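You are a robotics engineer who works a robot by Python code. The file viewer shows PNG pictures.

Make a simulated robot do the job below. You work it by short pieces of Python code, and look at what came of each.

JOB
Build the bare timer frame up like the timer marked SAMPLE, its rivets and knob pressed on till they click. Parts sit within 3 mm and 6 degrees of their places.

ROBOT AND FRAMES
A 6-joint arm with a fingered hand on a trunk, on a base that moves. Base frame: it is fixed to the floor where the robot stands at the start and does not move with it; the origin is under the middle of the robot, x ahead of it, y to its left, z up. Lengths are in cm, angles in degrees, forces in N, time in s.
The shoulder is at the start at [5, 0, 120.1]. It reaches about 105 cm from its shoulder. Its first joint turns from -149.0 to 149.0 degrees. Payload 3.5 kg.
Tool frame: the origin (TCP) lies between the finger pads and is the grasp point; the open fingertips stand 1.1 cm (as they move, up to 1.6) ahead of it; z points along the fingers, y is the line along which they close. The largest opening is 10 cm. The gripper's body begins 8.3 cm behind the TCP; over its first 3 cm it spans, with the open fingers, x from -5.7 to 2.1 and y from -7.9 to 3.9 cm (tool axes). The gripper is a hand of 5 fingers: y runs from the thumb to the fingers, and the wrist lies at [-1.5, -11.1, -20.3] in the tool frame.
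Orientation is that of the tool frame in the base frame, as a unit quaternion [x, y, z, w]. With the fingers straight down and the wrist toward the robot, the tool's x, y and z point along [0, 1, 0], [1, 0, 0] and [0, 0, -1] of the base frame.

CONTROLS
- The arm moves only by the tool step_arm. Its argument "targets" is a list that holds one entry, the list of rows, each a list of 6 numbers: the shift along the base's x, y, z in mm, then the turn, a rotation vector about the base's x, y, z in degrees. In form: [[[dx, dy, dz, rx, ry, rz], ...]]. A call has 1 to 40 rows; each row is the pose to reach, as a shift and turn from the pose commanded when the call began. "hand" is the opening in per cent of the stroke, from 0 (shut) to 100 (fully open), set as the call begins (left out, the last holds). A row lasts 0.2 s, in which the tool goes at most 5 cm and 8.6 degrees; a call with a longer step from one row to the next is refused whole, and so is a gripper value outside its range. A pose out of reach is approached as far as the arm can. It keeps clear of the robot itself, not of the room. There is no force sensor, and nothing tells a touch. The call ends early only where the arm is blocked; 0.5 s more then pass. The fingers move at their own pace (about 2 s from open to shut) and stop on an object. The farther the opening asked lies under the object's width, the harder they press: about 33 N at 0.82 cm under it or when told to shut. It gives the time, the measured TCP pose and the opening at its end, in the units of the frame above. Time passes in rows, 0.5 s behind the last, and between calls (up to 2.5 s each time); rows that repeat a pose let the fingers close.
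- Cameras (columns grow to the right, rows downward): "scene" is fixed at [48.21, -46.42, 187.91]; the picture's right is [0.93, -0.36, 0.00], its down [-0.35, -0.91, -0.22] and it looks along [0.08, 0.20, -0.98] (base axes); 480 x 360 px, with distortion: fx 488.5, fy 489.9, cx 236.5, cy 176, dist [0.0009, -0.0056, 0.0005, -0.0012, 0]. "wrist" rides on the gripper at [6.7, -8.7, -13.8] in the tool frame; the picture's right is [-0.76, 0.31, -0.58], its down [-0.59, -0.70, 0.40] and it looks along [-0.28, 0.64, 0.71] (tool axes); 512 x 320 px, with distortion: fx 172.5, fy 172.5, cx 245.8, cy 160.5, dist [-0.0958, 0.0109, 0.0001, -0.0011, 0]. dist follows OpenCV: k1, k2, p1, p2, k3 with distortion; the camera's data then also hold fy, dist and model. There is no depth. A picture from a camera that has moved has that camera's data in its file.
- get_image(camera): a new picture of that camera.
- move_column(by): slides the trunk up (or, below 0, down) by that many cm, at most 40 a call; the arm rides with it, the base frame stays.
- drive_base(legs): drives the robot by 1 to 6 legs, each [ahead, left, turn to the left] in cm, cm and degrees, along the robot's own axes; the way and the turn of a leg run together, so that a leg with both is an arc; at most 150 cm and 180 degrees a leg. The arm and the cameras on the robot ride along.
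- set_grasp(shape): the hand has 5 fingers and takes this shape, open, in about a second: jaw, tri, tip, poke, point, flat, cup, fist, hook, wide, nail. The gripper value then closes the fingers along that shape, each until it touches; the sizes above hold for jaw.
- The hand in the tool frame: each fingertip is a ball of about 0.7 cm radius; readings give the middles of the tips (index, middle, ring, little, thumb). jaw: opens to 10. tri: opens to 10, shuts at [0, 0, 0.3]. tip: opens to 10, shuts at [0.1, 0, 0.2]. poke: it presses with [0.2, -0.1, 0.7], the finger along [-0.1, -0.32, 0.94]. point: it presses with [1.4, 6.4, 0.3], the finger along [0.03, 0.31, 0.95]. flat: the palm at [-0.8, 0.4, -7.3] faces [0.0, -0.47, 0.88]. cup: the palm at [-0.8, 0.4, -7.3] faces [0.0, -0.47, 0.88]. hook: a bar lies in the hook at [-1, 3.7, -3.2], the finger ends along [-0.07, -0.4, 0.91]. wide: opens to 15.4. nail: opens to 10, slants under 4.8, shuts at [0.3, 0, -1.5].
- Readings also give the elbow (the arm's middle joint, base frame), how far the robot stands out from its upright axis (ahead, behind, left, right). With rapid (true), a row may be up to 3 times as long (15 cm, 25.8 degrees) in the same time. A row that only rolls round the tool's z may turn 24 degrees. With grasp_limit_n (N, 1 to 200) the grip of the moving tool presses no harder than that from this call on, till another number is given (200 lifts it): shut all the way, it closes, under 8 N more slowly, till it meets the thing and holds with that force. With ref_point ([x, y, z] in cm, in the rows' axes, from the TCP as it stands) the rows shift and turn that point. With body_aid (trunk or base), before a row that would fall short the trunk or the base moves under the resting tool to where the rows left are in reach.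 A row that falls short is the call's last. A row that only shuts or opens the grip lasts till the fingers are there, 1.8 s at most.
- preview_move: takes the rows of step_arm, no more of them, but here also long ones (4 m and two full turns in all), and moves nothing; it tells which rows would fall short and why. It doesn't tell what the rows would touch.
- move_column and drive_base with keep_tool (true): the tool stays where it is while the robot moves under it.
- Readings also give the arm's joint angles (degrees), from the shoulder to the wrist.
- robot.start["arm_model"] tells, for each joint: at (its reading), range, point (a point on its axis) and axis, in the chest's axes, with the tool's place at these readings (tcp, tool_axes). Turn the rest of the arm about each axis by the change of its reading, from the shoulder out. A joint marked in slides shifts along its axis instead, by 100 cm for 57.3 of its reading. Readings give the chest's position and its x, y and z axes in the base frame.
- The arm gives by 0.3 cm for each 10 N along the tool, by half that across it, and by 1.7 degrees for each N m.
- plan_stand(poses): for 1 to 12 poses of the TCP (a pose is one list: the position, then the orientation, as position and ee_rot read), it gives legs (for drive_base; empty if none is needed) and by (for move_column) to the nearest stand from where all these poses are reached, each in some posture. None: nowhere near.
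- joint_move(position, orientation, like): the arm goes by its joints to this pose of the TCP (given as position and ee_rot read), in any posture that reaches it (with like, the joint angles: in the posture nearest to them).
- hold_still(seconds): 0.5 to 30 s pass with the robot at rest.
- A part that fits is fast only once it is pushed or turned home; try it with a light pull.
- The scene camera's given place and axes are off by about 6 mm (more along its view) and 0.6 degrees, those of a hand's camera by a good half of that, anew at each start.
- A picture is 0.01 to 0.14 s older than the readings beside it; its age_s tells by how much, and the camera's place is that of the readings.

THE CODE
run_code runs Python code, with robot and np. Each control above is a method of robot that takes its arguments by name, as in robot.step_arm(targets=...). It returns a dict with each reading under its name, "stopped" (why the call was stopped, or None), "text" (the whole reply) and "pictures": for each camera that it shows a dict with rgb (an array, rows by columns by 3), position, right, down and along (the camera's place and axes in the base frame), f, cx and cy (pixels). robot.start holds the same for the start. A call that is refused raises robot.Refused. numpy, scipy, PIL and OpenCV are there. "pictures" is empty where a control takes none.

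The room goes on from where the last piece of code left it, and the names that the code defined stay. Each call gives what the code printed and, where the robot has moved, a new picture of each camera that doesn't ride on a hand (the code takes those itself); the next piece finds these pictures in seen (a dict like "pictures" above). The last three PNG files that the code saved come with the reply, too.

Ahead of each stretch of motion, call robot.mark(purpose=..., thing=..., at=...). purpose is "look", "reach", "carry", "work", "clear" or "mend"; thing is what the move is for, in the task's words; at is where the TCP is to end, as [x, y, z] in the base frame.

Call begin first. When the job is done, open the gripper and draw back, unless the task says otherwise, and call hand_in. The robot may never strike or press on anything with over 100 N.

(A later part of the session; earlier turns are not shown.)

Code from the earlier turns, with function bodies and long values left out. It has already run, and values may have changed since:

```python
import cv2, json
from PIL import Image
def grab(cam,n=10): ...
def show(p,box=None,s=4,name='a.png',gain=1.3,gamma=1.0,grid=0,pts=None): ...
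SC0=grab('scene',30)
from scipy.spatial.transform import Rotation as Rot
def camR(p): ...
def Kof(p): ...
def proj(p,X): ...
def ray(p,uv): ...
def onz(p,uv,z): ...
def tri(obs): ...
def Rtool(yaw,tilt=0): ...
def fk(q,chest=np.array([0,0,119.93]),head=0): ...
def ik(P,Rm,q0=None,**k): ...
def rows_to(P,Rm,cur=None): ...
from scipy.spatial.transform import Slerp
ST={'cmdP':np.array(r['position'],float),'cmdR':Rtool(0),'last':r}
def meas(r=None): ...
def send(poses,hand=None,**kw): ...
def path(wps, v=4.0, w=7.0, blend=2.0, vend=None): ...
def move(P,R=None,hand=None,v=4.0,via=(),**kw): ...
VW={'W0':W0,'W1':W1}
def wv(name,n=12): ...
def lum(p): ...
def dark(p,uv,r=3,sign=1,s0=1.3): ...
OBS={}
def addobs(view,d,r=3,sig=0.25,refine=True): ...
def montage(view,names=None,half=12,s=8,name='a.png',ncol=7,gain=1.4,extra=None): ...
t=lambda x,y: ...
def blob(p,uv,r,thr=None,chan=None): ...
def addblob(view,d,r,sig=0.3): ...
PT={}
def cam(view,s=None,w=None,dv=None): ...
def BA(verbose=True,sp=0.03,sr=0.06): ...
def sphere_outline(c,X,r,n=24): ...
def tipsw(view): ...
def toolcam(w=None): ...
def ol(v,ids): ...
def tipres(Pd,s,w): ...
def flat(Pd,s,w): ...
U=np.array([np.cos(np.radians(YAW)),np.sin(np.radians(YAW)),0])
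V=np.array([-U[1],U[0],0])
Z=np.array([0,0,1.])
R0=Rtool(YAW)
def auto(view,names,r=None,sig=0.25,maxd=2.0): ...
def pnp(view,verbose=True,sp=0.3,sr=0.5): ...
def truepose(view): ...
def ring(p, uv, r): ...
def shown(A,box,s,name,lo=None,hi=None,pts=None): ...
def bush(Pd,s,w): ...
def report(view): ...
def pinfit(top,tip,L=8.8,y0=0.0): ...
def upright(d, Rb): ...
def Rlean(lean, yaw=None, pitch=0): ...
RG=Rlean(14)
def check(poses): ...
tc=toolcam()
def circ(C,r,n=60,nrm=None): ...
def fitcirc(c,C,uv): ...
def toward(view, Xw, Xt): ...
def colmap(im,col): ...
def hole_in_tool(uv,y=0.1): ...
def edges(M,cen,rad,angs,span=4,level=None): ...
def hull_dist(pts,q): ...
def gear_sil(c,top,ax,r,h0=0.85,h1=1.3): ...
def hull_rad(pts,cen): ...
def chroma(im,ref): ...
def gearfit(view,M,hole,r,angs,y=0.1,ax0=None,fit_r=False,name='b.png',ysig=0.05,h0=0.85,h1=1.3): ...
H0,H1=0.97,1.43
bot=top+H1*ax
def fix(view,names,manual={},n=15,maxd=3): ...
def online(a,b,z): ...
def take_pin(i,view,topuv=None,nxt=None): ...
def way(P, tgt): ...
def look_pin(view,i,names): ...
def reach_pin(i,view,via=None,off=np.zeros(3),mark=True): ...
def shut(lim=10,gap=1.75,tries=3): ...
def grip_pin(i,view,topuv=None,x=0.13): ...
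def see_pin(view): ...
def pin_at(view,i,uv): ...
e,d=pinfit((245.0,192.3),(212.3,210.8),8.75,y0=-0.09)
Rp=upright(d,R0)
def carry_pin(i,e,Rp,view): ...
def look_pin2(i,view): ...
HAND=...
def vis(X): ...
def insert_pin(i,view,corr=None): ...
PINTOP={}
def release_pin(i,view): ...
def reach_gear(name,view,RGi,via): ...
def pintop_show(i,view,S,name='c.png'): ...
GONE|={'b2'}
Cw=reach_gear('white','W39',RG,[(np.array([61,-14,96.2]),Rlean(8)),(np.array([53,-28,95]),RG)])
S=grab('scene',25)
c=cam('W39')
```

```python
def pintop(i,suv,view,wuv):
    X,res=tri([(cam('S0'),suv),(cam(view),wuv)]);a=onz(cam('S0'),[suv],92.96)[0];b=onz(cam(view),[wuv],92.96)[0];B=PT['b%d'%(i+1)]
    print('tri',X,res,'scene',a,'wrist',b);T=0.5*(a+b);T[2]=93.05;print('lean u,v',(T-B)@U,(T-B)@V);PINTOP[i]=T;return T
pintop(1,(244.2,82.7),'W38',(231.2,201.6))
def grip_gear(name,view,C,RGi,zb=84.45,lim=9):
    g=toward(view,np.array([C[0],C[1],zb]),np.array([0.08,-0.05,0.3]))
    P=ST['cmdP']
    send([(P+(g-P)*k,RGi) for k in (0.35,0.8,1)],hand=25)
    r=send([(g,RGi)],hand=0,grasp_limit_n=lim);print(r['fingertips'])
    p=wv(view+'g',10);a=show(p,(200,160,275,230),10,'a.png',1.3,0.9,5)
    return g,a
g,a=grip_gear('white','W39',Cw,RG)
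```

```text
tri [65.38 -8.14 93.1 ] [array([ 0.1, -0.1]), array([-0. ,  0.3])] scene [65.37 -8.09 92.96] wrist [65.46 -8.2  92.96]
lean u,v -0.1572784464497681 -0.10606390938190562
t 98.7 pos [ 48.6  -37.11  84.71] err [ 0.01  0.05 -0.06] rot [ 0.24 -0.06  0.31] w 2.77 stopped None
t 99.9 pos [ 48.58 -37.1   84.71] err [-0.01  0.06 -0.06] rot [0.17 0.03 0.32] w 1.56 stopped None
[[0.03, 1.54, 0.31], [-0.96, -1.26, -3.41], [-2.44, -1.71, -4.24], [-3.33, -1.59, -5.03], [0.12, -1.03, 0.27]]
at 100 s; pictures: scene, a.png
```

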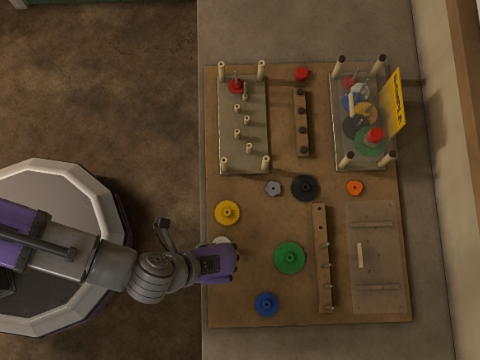

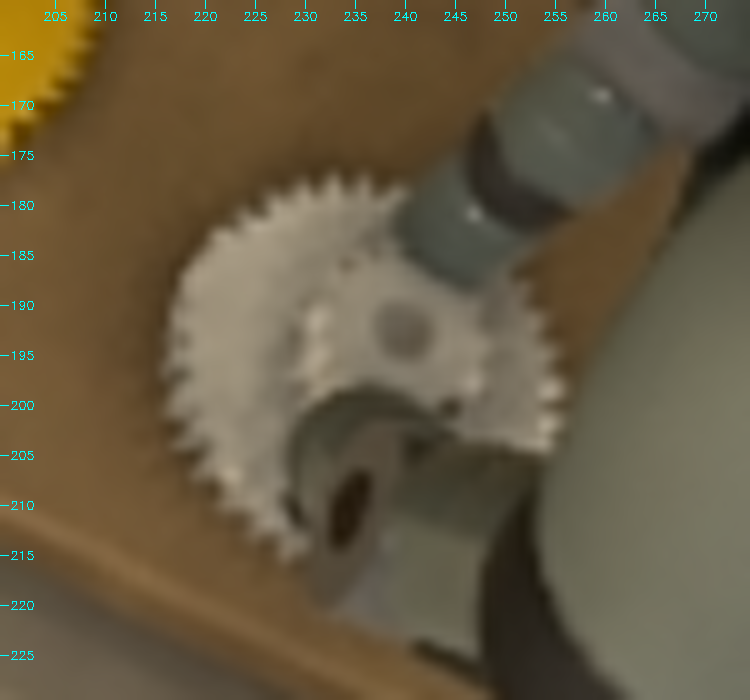

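```python
def lift_gear(name,i,view,RGi):
    b=PT['b%d'%(i+1)];robot.mark(purpose='carry',thing=name+' gear',at=[b[0],b[1],b[2]+1.6])
    P=ST['cmdP'];r=send([(P+h*Z,RGi) for h in (0.1,0.5,1.3,2.2,2.7)]);print(r['fingertips'])
    p=wv(view,15);show(p,(195,155,280,235),12,'a.png',1.3,0.9,5)
    f=p['tips'];return 0.5*(f[0,1]+f[4,1])+0.05
ym=lift_gear('white',1,'W40',RG)
def cmap(view,name):
    im=VW[view]['rgb']
    if name=='white': return im[...,2].astype(float)
    if name=='black': return -im[...,0].astype(float)
    if name=='gray': return im[...,2].astype(float)
    return colmap(im,name)
def holeuv(view,name,guess=(239.5,193.3)):
    return blob(VW[view],guess,4.2,chan=VW[view]['rgb'].max(2))
def refgear(view,name,C,r0,angs):
    P,R=truepose(view);ct=R.T@(C-P)
    return gearfit(view,cmap(view,name),holeuv(view,name,proj(tc,ct)[0]),r0,angs,y=ct[1],fit_r=True,name='c.png',h0=H0,h1=H1,ysig=0.02)
ref=refgear('W39','white',Cw,2.15,np.arange(130,390,4))
top,ax,_r=gearfit('W40',cmap('W40','white'),holeuv('W40','white'),ref[2],np.r_[np.arange(115,280,4),np.arange(-30,15,4)],y=ym,h0=H0,h1=H1)
```

```text
t 101.3 pos [ 48.53 -37.06  87.49] err [-0.06  0.1   0.02] rot [ 0.24 -0.06  0.31] w 2.04 stopped None
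[[0.04, 1.58, 0.3], [-0.83, -1.52, -4.41], [-2.23, -1.81, -5.13], [-3.24, -1.69, -5.83], [0.02, -1.13, 0.22]]
top [-0.17 -0.07  0.8 ] bottom [-0.52 -0.05  2.19] r 2.11 tilt u,v [ 0.81 -0.31] rms 0.58
top [0.1  0.27 0.43] bottom [-0.17  0.57  1.8 ] r 2.11 tilt u,v [12.22  2.86] rms 0.6
at 101 s; pictures: scene, a.png, c.png, b.png
```

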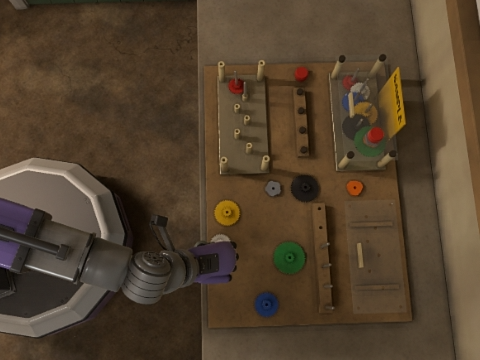

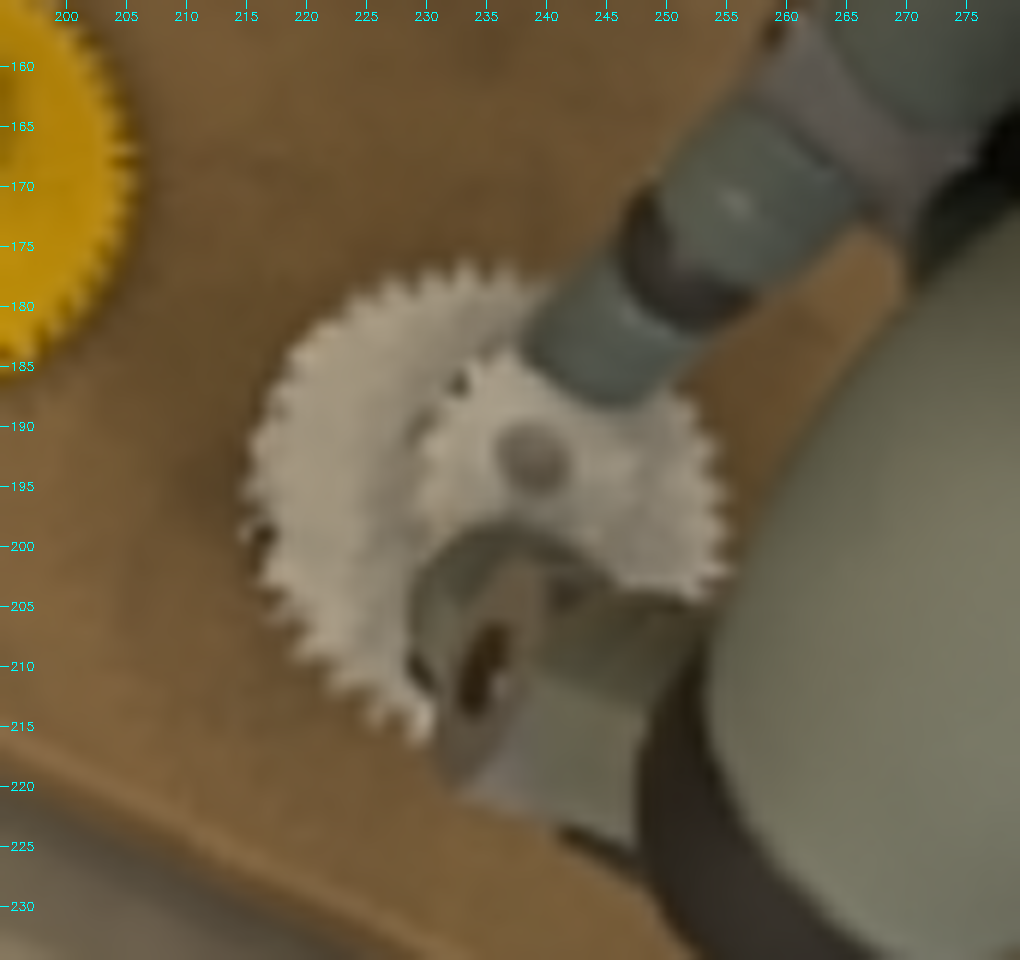

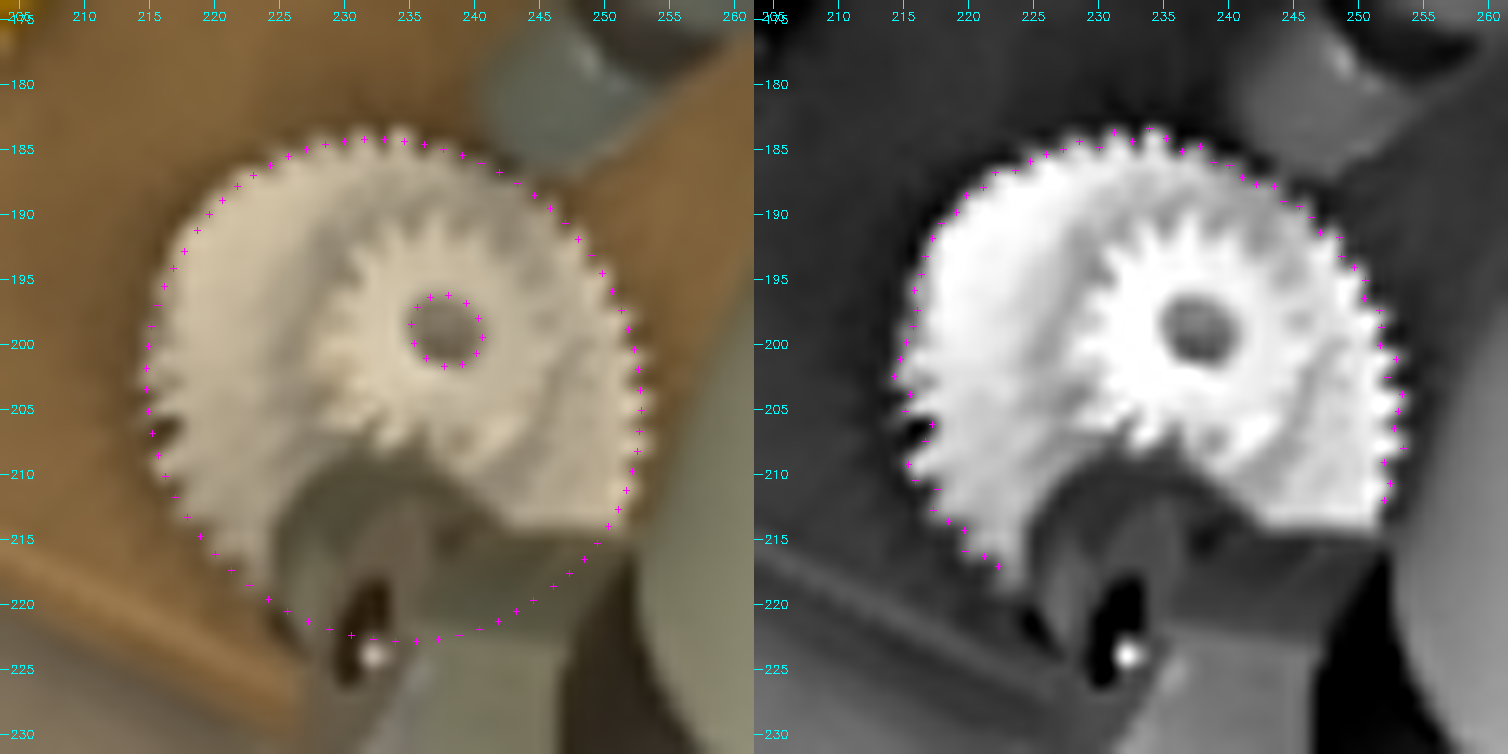

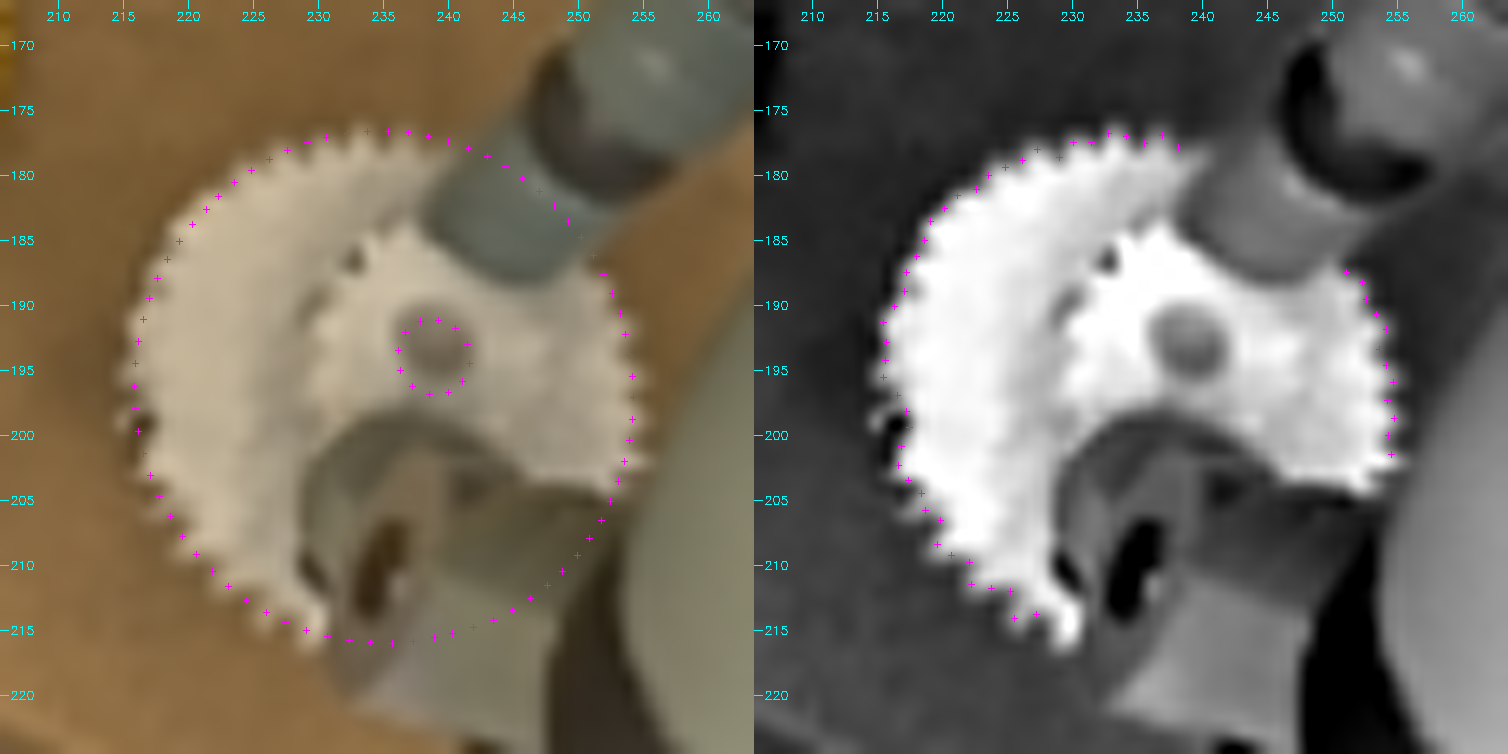

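```python
angW=np.r_[np.arange(115,280,4),np.arange(-30,15,4)]
for yy in (0.2,0.28,0.36):
    top,ax,_r=gearfit('W40',cmap('W40','white'),np.array([238.9,192.8]),ref[2],angW,y=yy,h0=H0,h1=H1)
top,ax,_r=gearfit('W40',cmap('W40','white'),np.array([238.9,192.8]),ref[2],angW,y=0.28,h0=H0,h1=H1,ysig=0.1)
auto('W39g',['yellow','gray','black'],sig=0.3,maxd=3);pnp('W39g',sp=0.1,sr=0.1);P,R=truepose('W39g');X=onz(cam('W39g'),[(239.8,192.4)],84.73)[0];print('on table',R.T@(X-P))
```

```text
top [0.27 0.23 0.18] bottom [-0.07  0.4   1.56] r 2.1 tilt u,v [6.86 0.48] rms 0.53
top [0.23 0.29 0.27] bottom [-0.1   0.46  1.65] r 2.11 tilt u,v [6.89 0.55] rms 0.54
top [0.18 0.35 0.37] bottom [-0.15  0.52  1.75] r 2.11 tilt u,v [6.87 0.6 ] rms 0.53
top [0.22 0.3  0.28] bottom [-0.11  0.47  1.66] r 2.11 tilt u,v [6.83 0.58] rms 0.54
yellow [185.29 149.88] [-0.66  0.44] | gray [192.14  89.03] [-0.63  0.49] | black [214.43  68.77] [-0.48  0.51] | 
W39g dv [ 0.02 -0.05  0.07  0.01 -0.03 -0.01] sd [0.06 0.03 0.06 0.1  0.09 0.09] rms 0.07
{'yellow': (-0.0, 0.0), 'gray': (0.1, -0.0), 'black': (-0.0, -0.1)}
on table [0.2  0.31 0.15]
at 101 s; pictures: b.png
```

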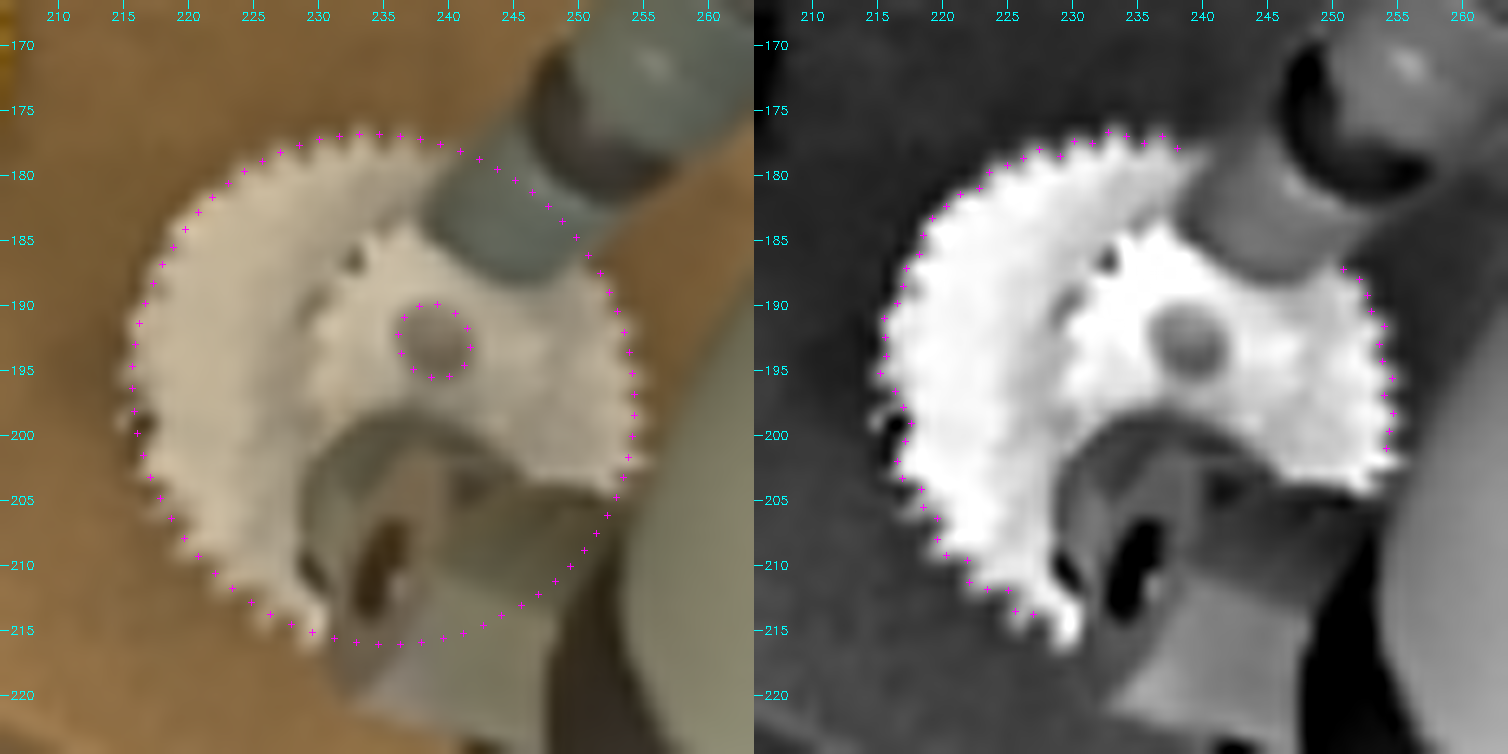

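```python
top,ax,_r=gearfit('W40',cmap('W40','white'),np.array([238.9,192.8]),ref[2],angW,y=0.26,h0=H0,h1=H1)
def lm(i): return [n for n in ['pFL','pFR','b3','b4','b5','b6','pNL','pNR','yellow','sFL','sFR','gray','green','blue','black','r1'] if n not in GONE and vis(PT[n])]
def gear_view(view,i,Rg):
    P,R=fix(view,lm(i));print('hole-pin',P+R@bot-PINTOP[i])
    c=cam(view);show(VW[view],(185,150,285,240),11,'b.png',1.3,0.9,5,pts=np.r_[proj(c,[PINTOP[i],PT['b%d'%(i+1)]]),proj(tc,circ(top+H0*ax,GR,40,ax)),proj(tc,top)])
    return P+R@bot-PINTOP[i]
def carry_gear(i,Rg,view,via):
    tgt=PINTOP[i]+0.55*Z-Rg@bot-np.array([-0.1,0.2,0.02])
    move(tgt,Rg,via=via+[(tgt+np.array([-0.7,-2.5,1.6]),Rg),(tgt+1.3*Z,Rg)],v=3.4);print(ST['last']['fingertips'])
    return gear_view(view,i,Rg)
GONE|={'white'}
bot=top+H1*ax;GR=_r
Rg=upright(ax,RG);Rg=Slerp([0,1],Rot.from_matrix([RG,Rg]))(0.85).as_matrix()
off=carry_gear(1,Rg,'W41',[(ST['cmdP']+3*Z+0.5*V,RG),(np.array([52,-29,96.3]),RG)])
```

```text
top [0.24 0.27 0.24] bottom [-0.09  0.45  1.63] r 2.11 tilt u,v [6.86 0.53] rms 0.53
t 105.4 pos [65.18 -8.59 95.19] err [ 0.03 -0.07 -0.03] rot [ 0.13 -0.06  0.09] w 0.64 stopped None
[[0.1, 1.44, 0.3], [-0.96, -1.08, -3.32], [-2.41, -1.75, -4.11], [-3.29, -1.56, -4.94], [0.09, -0.71, 0.43]]
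W41 dv [-0.1  -0.03  0.05 -0.01 -0.01 -0.09] sd [0.02 0.02 0.04 0.09 0.08 0.07] rms 0.22
{'pFL': (-0.2, -0.3), 'pFR': (0.3, 0.4), 'b6': (0.2, -0.2), 'pNL': (-0.0, 0.4), 'yellow': (-0.1, -0.1), 'sFL': (-0.0, 0.0), 'sFR': (-0.0, -0.3), 'r1': (-0.0, 0.1)}
W41 true [65.07 -8.52 95.15] true-cmd [-0.08  0.   -0.07] rot [0.05 0.02 0.05] read-cmd [ 0.03 -0.07 -0.03]
hole-pin [ 0.02 -0.2   0.46]
at 106 s; pictures: scene, b.png
```

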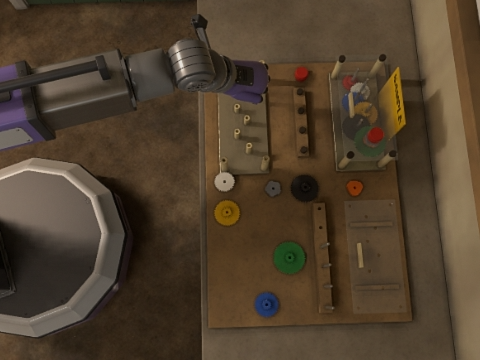

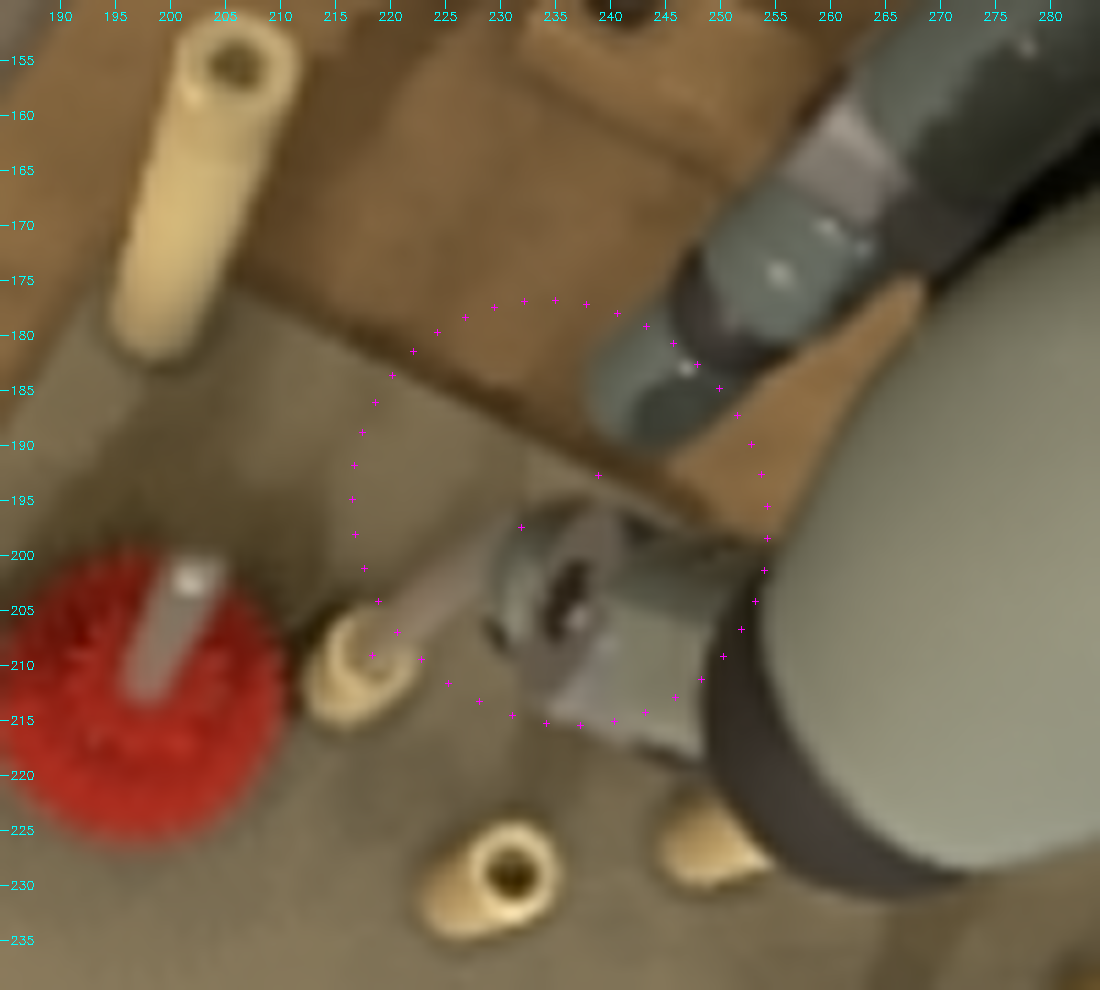

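```python
for k in range(2):
    r=robot.hold_still(seconds=0.5);ST['last']=r;print(r['time_s'],r['grip_width'],r['fingertips'])
S=grab('scene',25);VW['S3']=S
a=show(S,(205,150,285,230),9,'a.png',1.3,0.9,10);b=show(SC0,(205,150,285,230),9,'a.png',1.3,0.9,10);Image.fromarray(np.hstack([a,b])).save('a.png')
p=wv('W42',10);show(p,None,3,'b.png',1.3,0.9)
```

```text
106.1 0.26 [[0.13, 1.02, 0.19], [-0.96, -1.08, -3.32], [-2.41, -1.75, -4.11], [-3.29, -1.56, -4.94], [0.09, -0.71, 0.43]]
106.6 1.11 [[0.13, 1.02, 0.19], [-0.96, -1.08, -3.32], [-2.41, -1.75, -4.11], [-3.29, -1.56, -4.94], [0.09, -0.71, 0.43]]
at 107 s; pictures: scene, a.png, b.png
```

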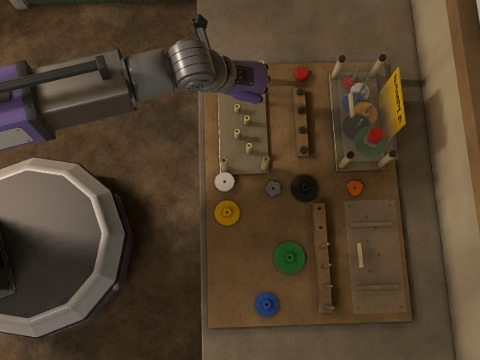

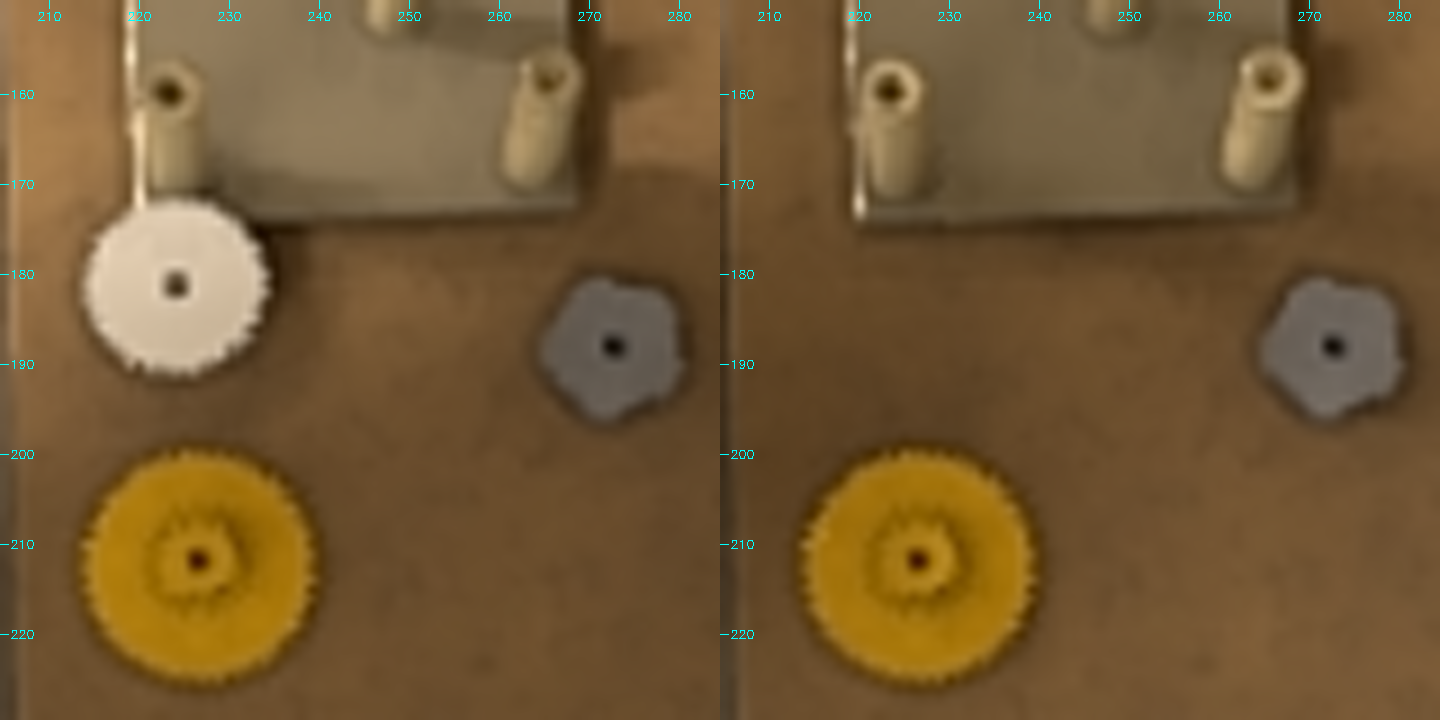

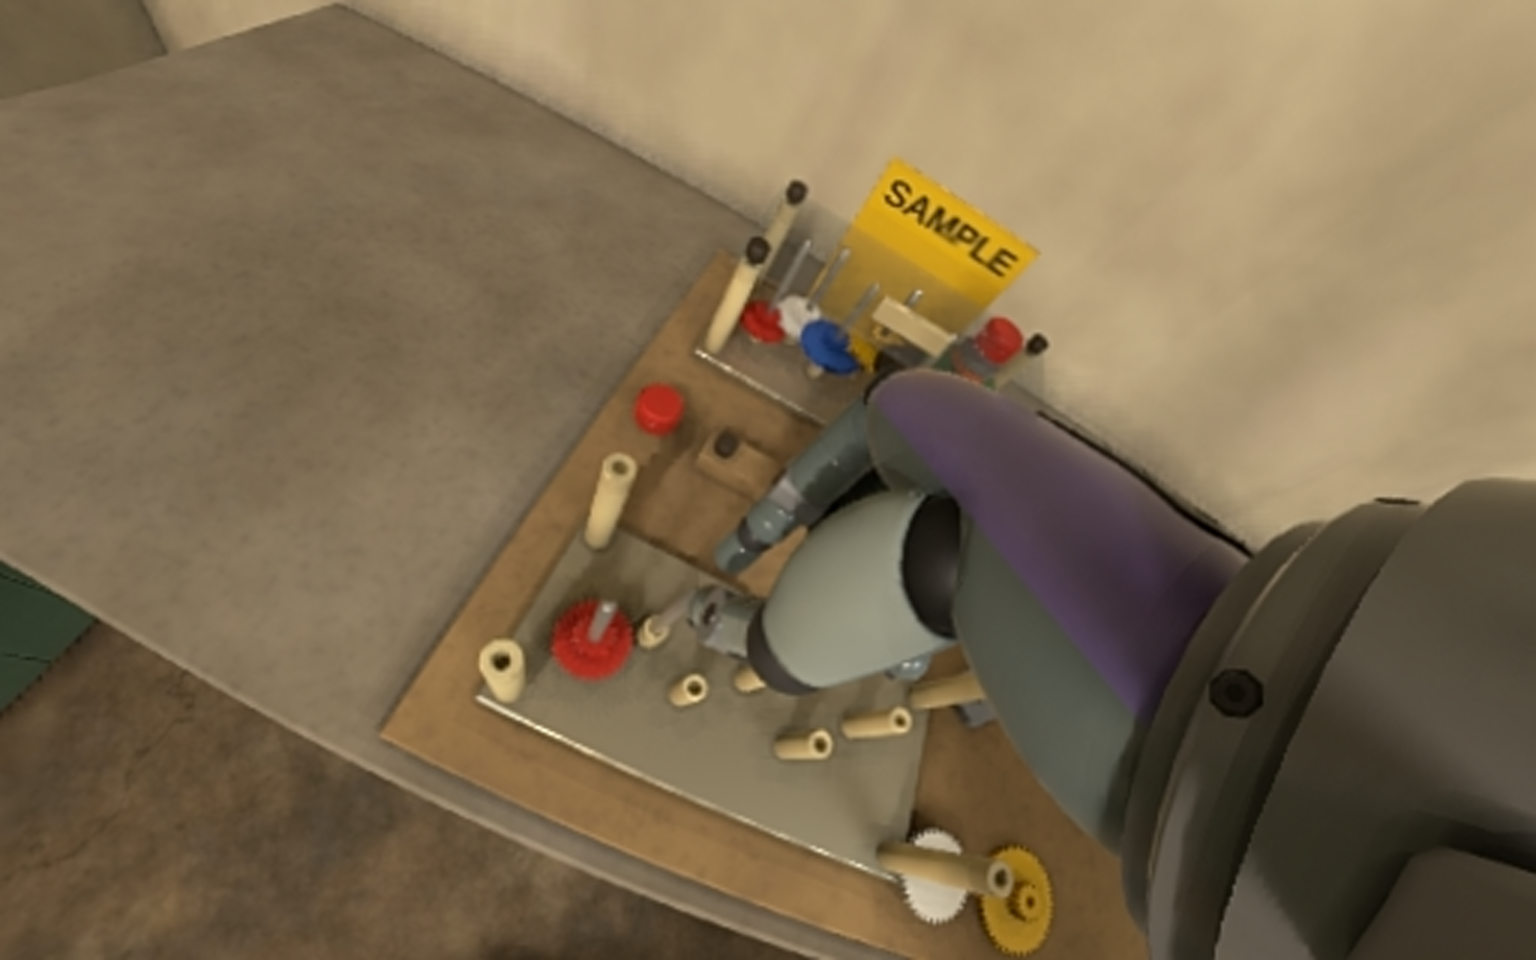

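```python
tl=[]
for v in ['W31','W32','W33','W41','W42','W13','W24','W26','W35','W36']:
    c=show(VW[v],(225,160,280,215),6,'a.png',1.8,0.9,0,pts=ol(v,[0,4]));cv2.putText(c,v+' %.2f %.2f'%(VW[v]['tips'][0,1],VW[v]['tips'][4,1]),(3,14),0,0.5,(0,255,255),1);tl.append(c)
Image.fromarray(np.vstack([np.hstack(tl[:5]),np.hstack(tl[5:])])).save('a.png')
print(ST['last']['text'])
```

```text
time_s: 106.6
position: [65.18, -8.59, 95.19]
ee_rot: [0.813, 0.568, 0.067, -0.111]
grip_width: 1.11
shape: tip
fingertips: [[0.13, 1.02, 0.19], [-0.96, -1.08, -3.32], [-2.41, -1.75, -4.11], [-3.29, -1.56, -4.94], [0.09, -0.71, 0.43]]
joint angles: [4.5, 85.8, 0.0, 6.6, 3.5, -52.4, 18.9]
elbow: [44.31, -10.78, 116.09]
trunk travel left (down, up): [-69.6, 1.4]
robot x, y, heading: [-9.72, -6.78, -0.1]
stands out: [79.3, 33.9, 32.0, 32.0]
chest position: [-9.66, -6.93, 119.94]
chest axes: [[1.0, 0.0, -0.0009], [0.0, 1.0, -0.0005], [0.0009, 0.0005, 1.0]]
at 107 s; pictures: a.png
```

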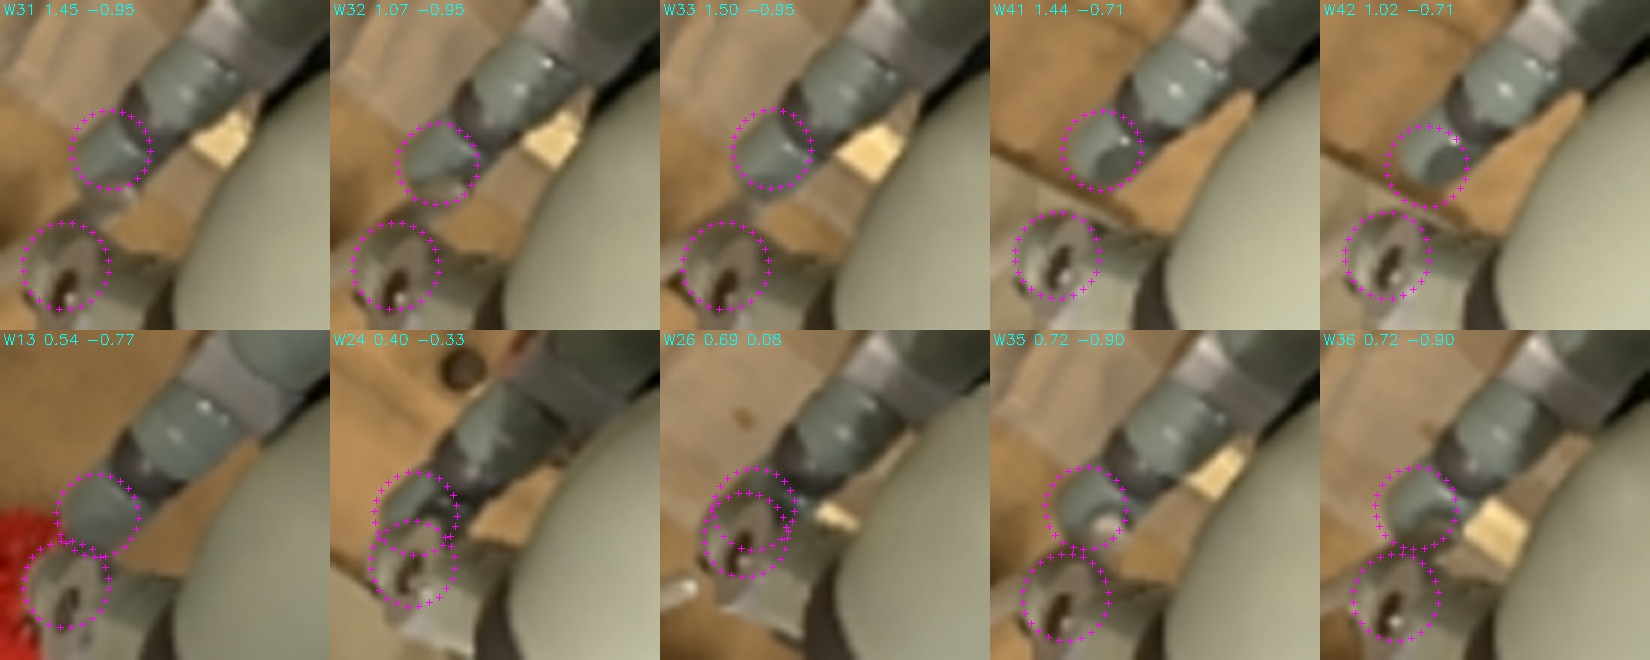

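```python
q=dark(VW['S3'],(224.1,181.2),2);Cw=onz(cam('S0'),[q],84.73)[0];print(q,Cw,Cw@U,Cw@V,(PT['pNL']-Cw)@U,(PT['pNL']-Cw)@V)
uv=lambda u,v,z:u*U+v*V+z*Z
check([(Cw,Rlean(36)),(Cw+3*Z,Rlean(36)),(uv(60,-16,89),Rlean(0)),(uv(60,-22,88),Rlean(-35)),(uv(60,-27,86),Rlean(-60)),(uv(60,-27,86),Rlean(-72)),(uv(60,-26,84.3),Rlean(-50))])
for n in ['yellow','blue','green','gray','black','orange','tc1','fc1','fc2','knob','r1','r4']: print(n,round(PT[n]@U,2),round(PT[n]@V,2))
E=onz(cam('S0'),[(198.3,250),(199,300)],82.6);print(E@U)
```

```text
[224.14 181.25] [ 54.51 -24.38  84.73] 59.5203255249665 -4.786982511402648 0.03378686060466973 2.824636292940736
[ 54.51 -24.38  84.73] [ 30.52  69.02   0.     4.09  53.67 -45.66 -29.76] 0.0
[ 54.51 -24.38  87.73] [ 30.52  71.99   0.     3.52  51.44 -47.46 -26.51] 0.0
[ 51.22 -35.11  89.  ] [ 29.97  78.34   0.     2.85   9.41 -42.18 -15.37] 0.0
[ 49.21 -40.77  88.  ] [ 23.44  74.16   0.     2.95 -42.26 -38.14   9.55] 0.0
[ 47.55 -45.48  86.  ] [ 21.85  66.18   0.     4.48 -80.52 -42.49  29.35] 0.0
[ 47.55 -45.48  86.  ] [ 19.59  62.74   0.     5.38 -94.26 -49.52  34.91] 0.0
[ 47.88 -44.54  84.3 ] [ 23.24  67.2    0.     4.27 -68.48 -37.86  24.88] 0.0
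yellow 59.83 -11.41
blue 67.47 -30.58
green 72.68 -21.28
gray 69.98 -6.42
black 76.87 -6.49
orange 87.65 -6.74
tc1 55.47 -34.95
fc1 58.62 -2.92
fc2 69.2 -2.96
knob 77.63 19.95
r1 76.92 15.17
r4 76.89 1.65
[53.64 53.67]
at 107 s; pictures: none, as the robot has not moved
```

```python
RF=Rlean(34)
g=np.array([Cw[0],Cw[1],84.5])-RF@np.array([0.0,0.0,0.33])-np.array([0,0.12,0])
robot.mark(purpose='mend',thing='white gear',at=list(g))
P=ST['cmdP']
move(g+1.2*Z,RF,via=[(P+1.5*Z-1.5*V,ST['cmdR']),(g+11.5*Z+1*V,RF),(g+6*Z,RF)],hand=56,v=3.5);print(ST['last']['fingertips'])
P,R=fix('W43',['pFL','pFR','b3','b4','b5','b6','pNL','pNR','gray','black','orange','r1','r2','r3','r4'])
c=cam('W43');show(VW['W43'],None,3,'a.png',1.2,0.9,0,pts=proj(c,[PT[n] for n in PT]))
show(VW['W43'],(195,150,285,245),11,'b.png',1.2,0.9,5,pts=np.r_[proj(c,circ(Cw,2.15,40)),proj(c,Cw),ol('W43',[0,4])])
```

```text
t 109.9 pos [ 54.56 -24.56  86.02] err [0.11 0.11 0.05] rot [ 0.21 -0.37  0.25] w 5.85 stopped None
[[-0.09, 3.51, 0.38], [-0.95, -1.09, -3.23], [-2.41, -1.75, -4.11], [-3.29, -1.56, -4.94], [-0.04, -3.62, 0.29]]
W43 dv [ 0.02 -0.01  0.05  0.06  0.04  0.12] sd [0.04 0.02 0.03 0.07 0.08 0.07] rms 0.58
{'pFL': (-0.7, -0.3), 'pFR': (0.5, 0.1), 'b3': (1.0, 1.9), 'b4': (0.0, 0.0), 'b5': (-0.4, 0.2), 'b6': (0.2, 0.4), 'pNL': (-0.0, -0.7), 'pNR': (0.2, 0.2), 'black': (-0.4, -0.3), 'orange': (-0.1, 0.1), 'r1': (-0.8, -0.8), 'r2': (-0.3, -0.6), 'r3': (-0.3, -0.5)}
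W43 true [ 54.44 -24.58  85.94] true-cmd [-0.01  0.09 -0.03] rot [ 0.1  -0.45  0.44] read-cmd [0.11 0.11 0.05]
at 110 s; pictures: scene, a.png, b.png
```

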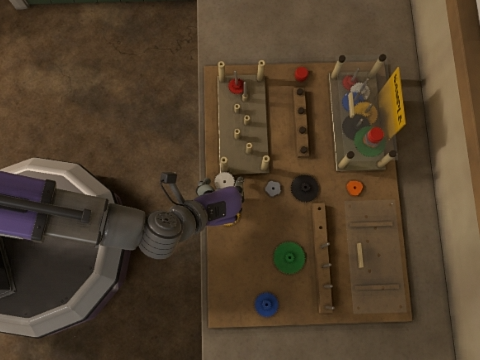

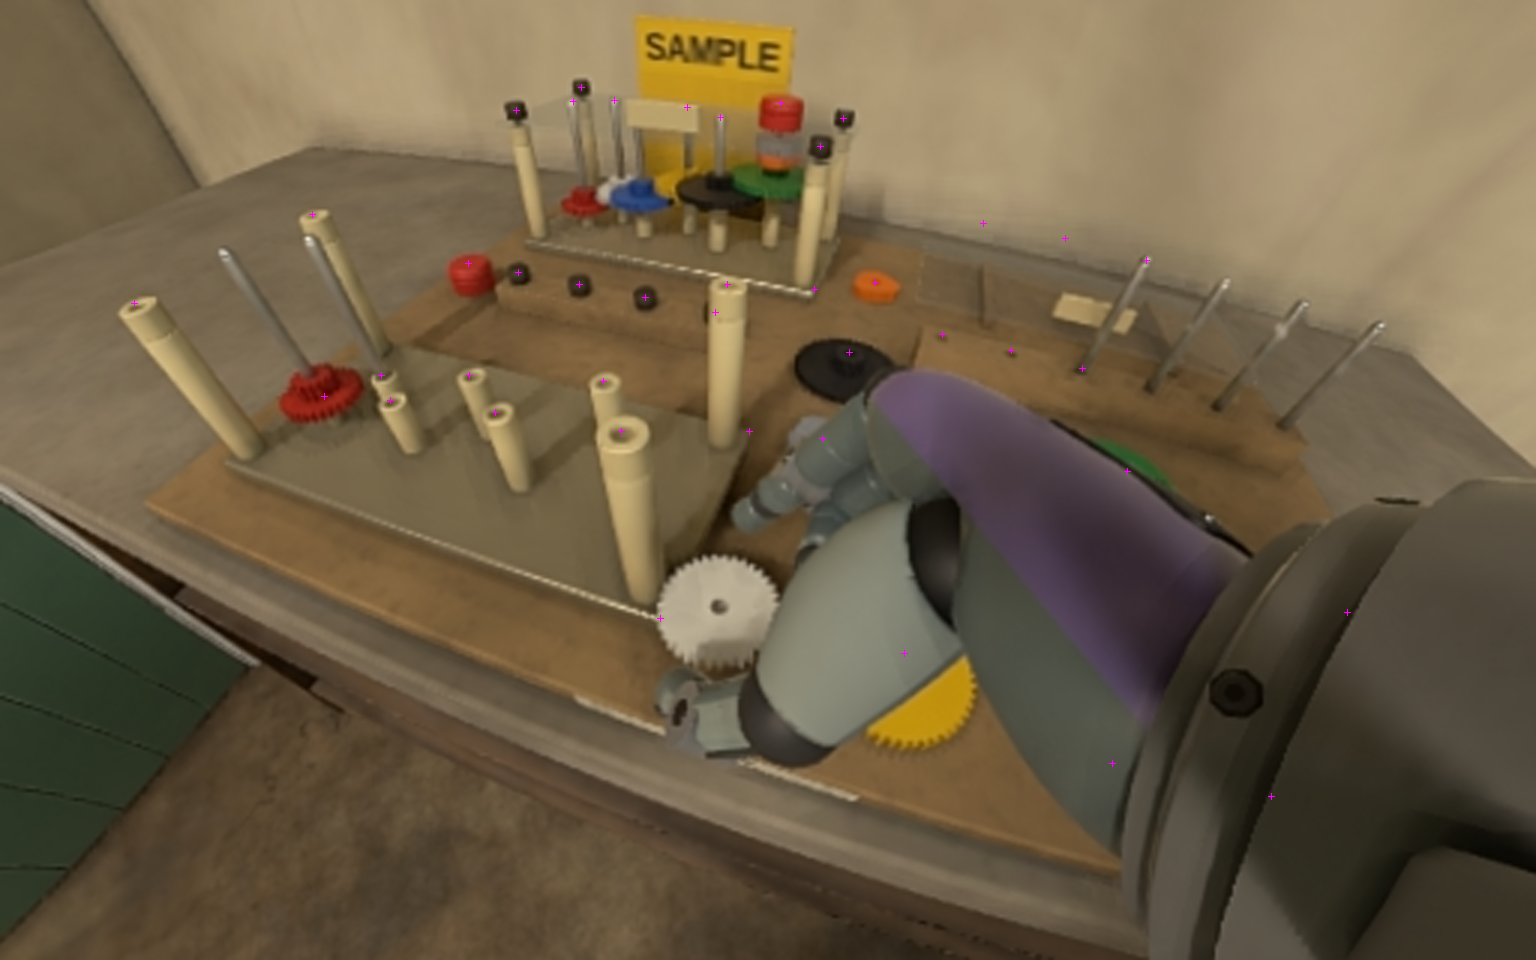

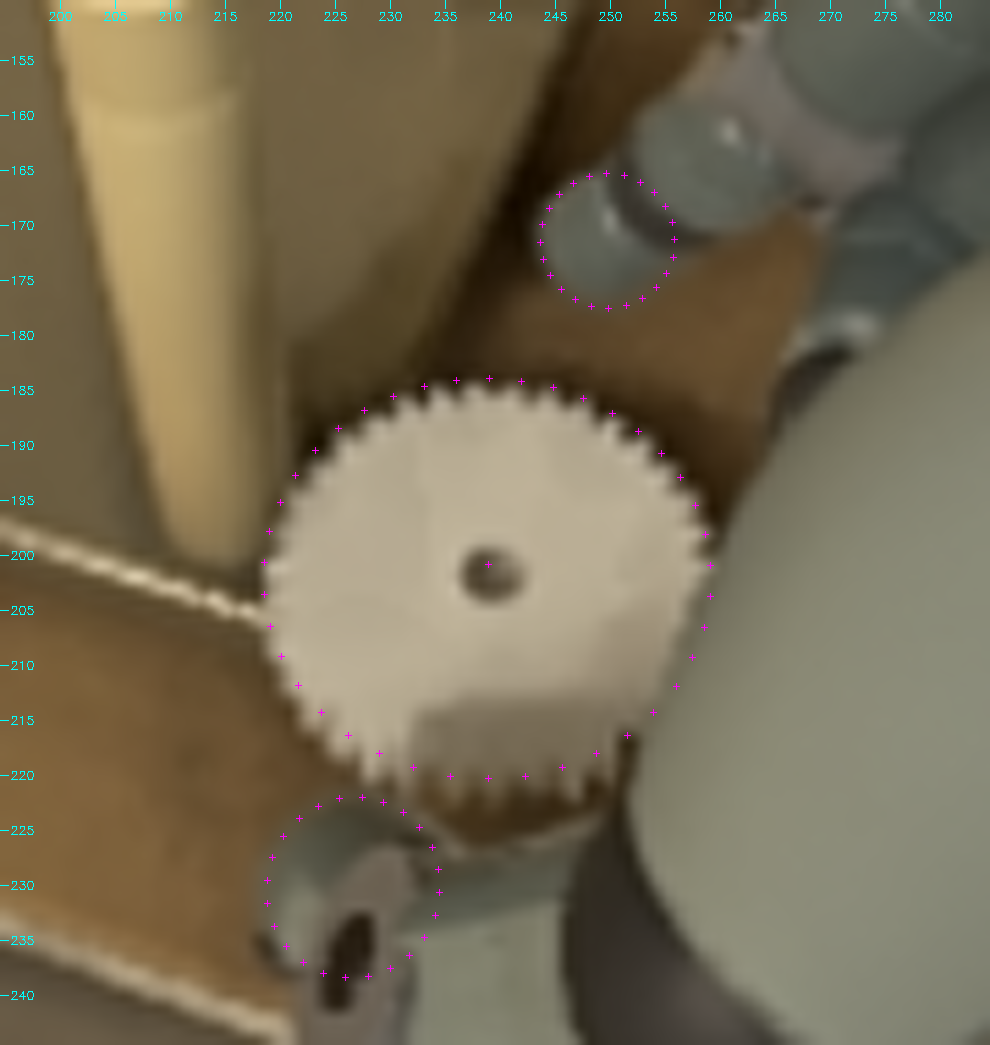

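```python
for n in ['b3','r1','r2','r3']: OBS.pop(('W43',n),None)
pnp('W43',sp=0.1,sr=0.1)
X,res=tri([(cam('S0'),q),(cam('W43'),(239.2,201.7))]);print(X,res,onz(cam('W43'),[(239.2,201.7)],84.7))
Cw=0.5*(X+onz(cam('W43'),[(239.2,201.7)],84.7)[0]);print(Cw)
g=toward('W43',Cw-0.24*Z,np.array([0.0,-0.03,0.33]))
P=ST['cmdP'];send([(P+(g-P)*k,RF) for k in (0.35,0.8,1)],hand=50);print(ST['last']['fingertips'])
P,R=fix('W44',['pFL','pFR','b4','b5','b6','pNL','pNR','black','orange'])
print('gear mid in tool',R.T@(Cw-0.23*Z-P),'tips vs mid',(P+VW['W44']['tips'][[0,4]]@R.T-(Cw-0.23*Z))@np.array([U,V,Z]).T)
```

```text
W43 dv [ 0.   -0.    0.06  0.08  0.08  0.1 ] sd [0.04 0.02 0.03 0.07 0.09 0.07] rms 0.31
{'pFL': (-0.6, -0.2), 'pFR': (0.5, 0.1), 'b4': (0.1, 0.1), 'b5': (-0.3, 0.2), 'b6': (0.2, 0.4), 'pNL': (0.1, -0.6), 'pNR': (0.2, 0.3), 'black': (-0.4, -0.4), 'orange': (-0.1, 0.0)}
[ 54.5  -24.38  84.57] [array([-0. ,  0.2]), array([-0.3, -0.2])] [[ 54.41 -24.41  84.7 ]]
[ 54.46 -24.39  84.64]
t 111.2 pos [ 54.44 -24.59  84.65] err [-0.01  0.08 -0.03] rot [-0.12 -0.33  0.33] w 4.06 stopped None
[[0.01, 2.68, 0.43], [-0.96, -1.28, -3.55], [-2.29, -1.65, -4.39], [-3.26, -1.65, -5.03], [0.04, -2.68, 0.22]]
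W44 dv [-0.05 -0.13 -0.    0.11  0.04  0.22] sd [0.04 0.02 0.03 0.07 0.08 0.07] rms 0.44
{'pFL': (-0.7, -0.0), 'pFR': (0.1, -0.5), 'b4': (0.9, 0.4), 'b5': (0.6, 0.3), 'b6': (-0.2, 0.7), 'pNL': (0.3, -0.4), 'pNR': (-0.6, -0.2), 'black': (-0.3, -0.1), 'orange': (-0.0, 0.2)}
W44 true [ 54.33 -24.59  84.68] true-cmd [-0.12  0.08 -0.  ] rot [ 0.1  -0.3   0.57] read-cmd [-0.01  0.08 -0.03]
gear mid in tool [0.03 0.05 0.36] tips vs mid [[ 2.63  0.05 -0.06]
 [-2.73 -0.1   0.11]]
at 111 s; pictures: scene
```

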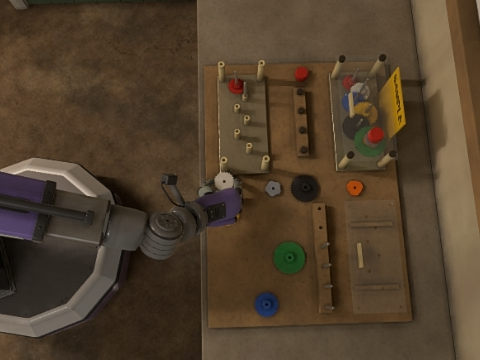

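```python
c=cam('W44');show(VW['W44'],(195,150,285,245),11,'b.png',1.2,0.9,5,pts=np.r_[proj(c,circ(Cw,2.15,40)),proj(c,Cw),ol('W44',[0,4])])
S=grab('scene',15);show(S,(190,160,260,230),12,'a.png',1.3,0.9,10)
```

```text
at 111 s; pictures: b.png, a.png
```

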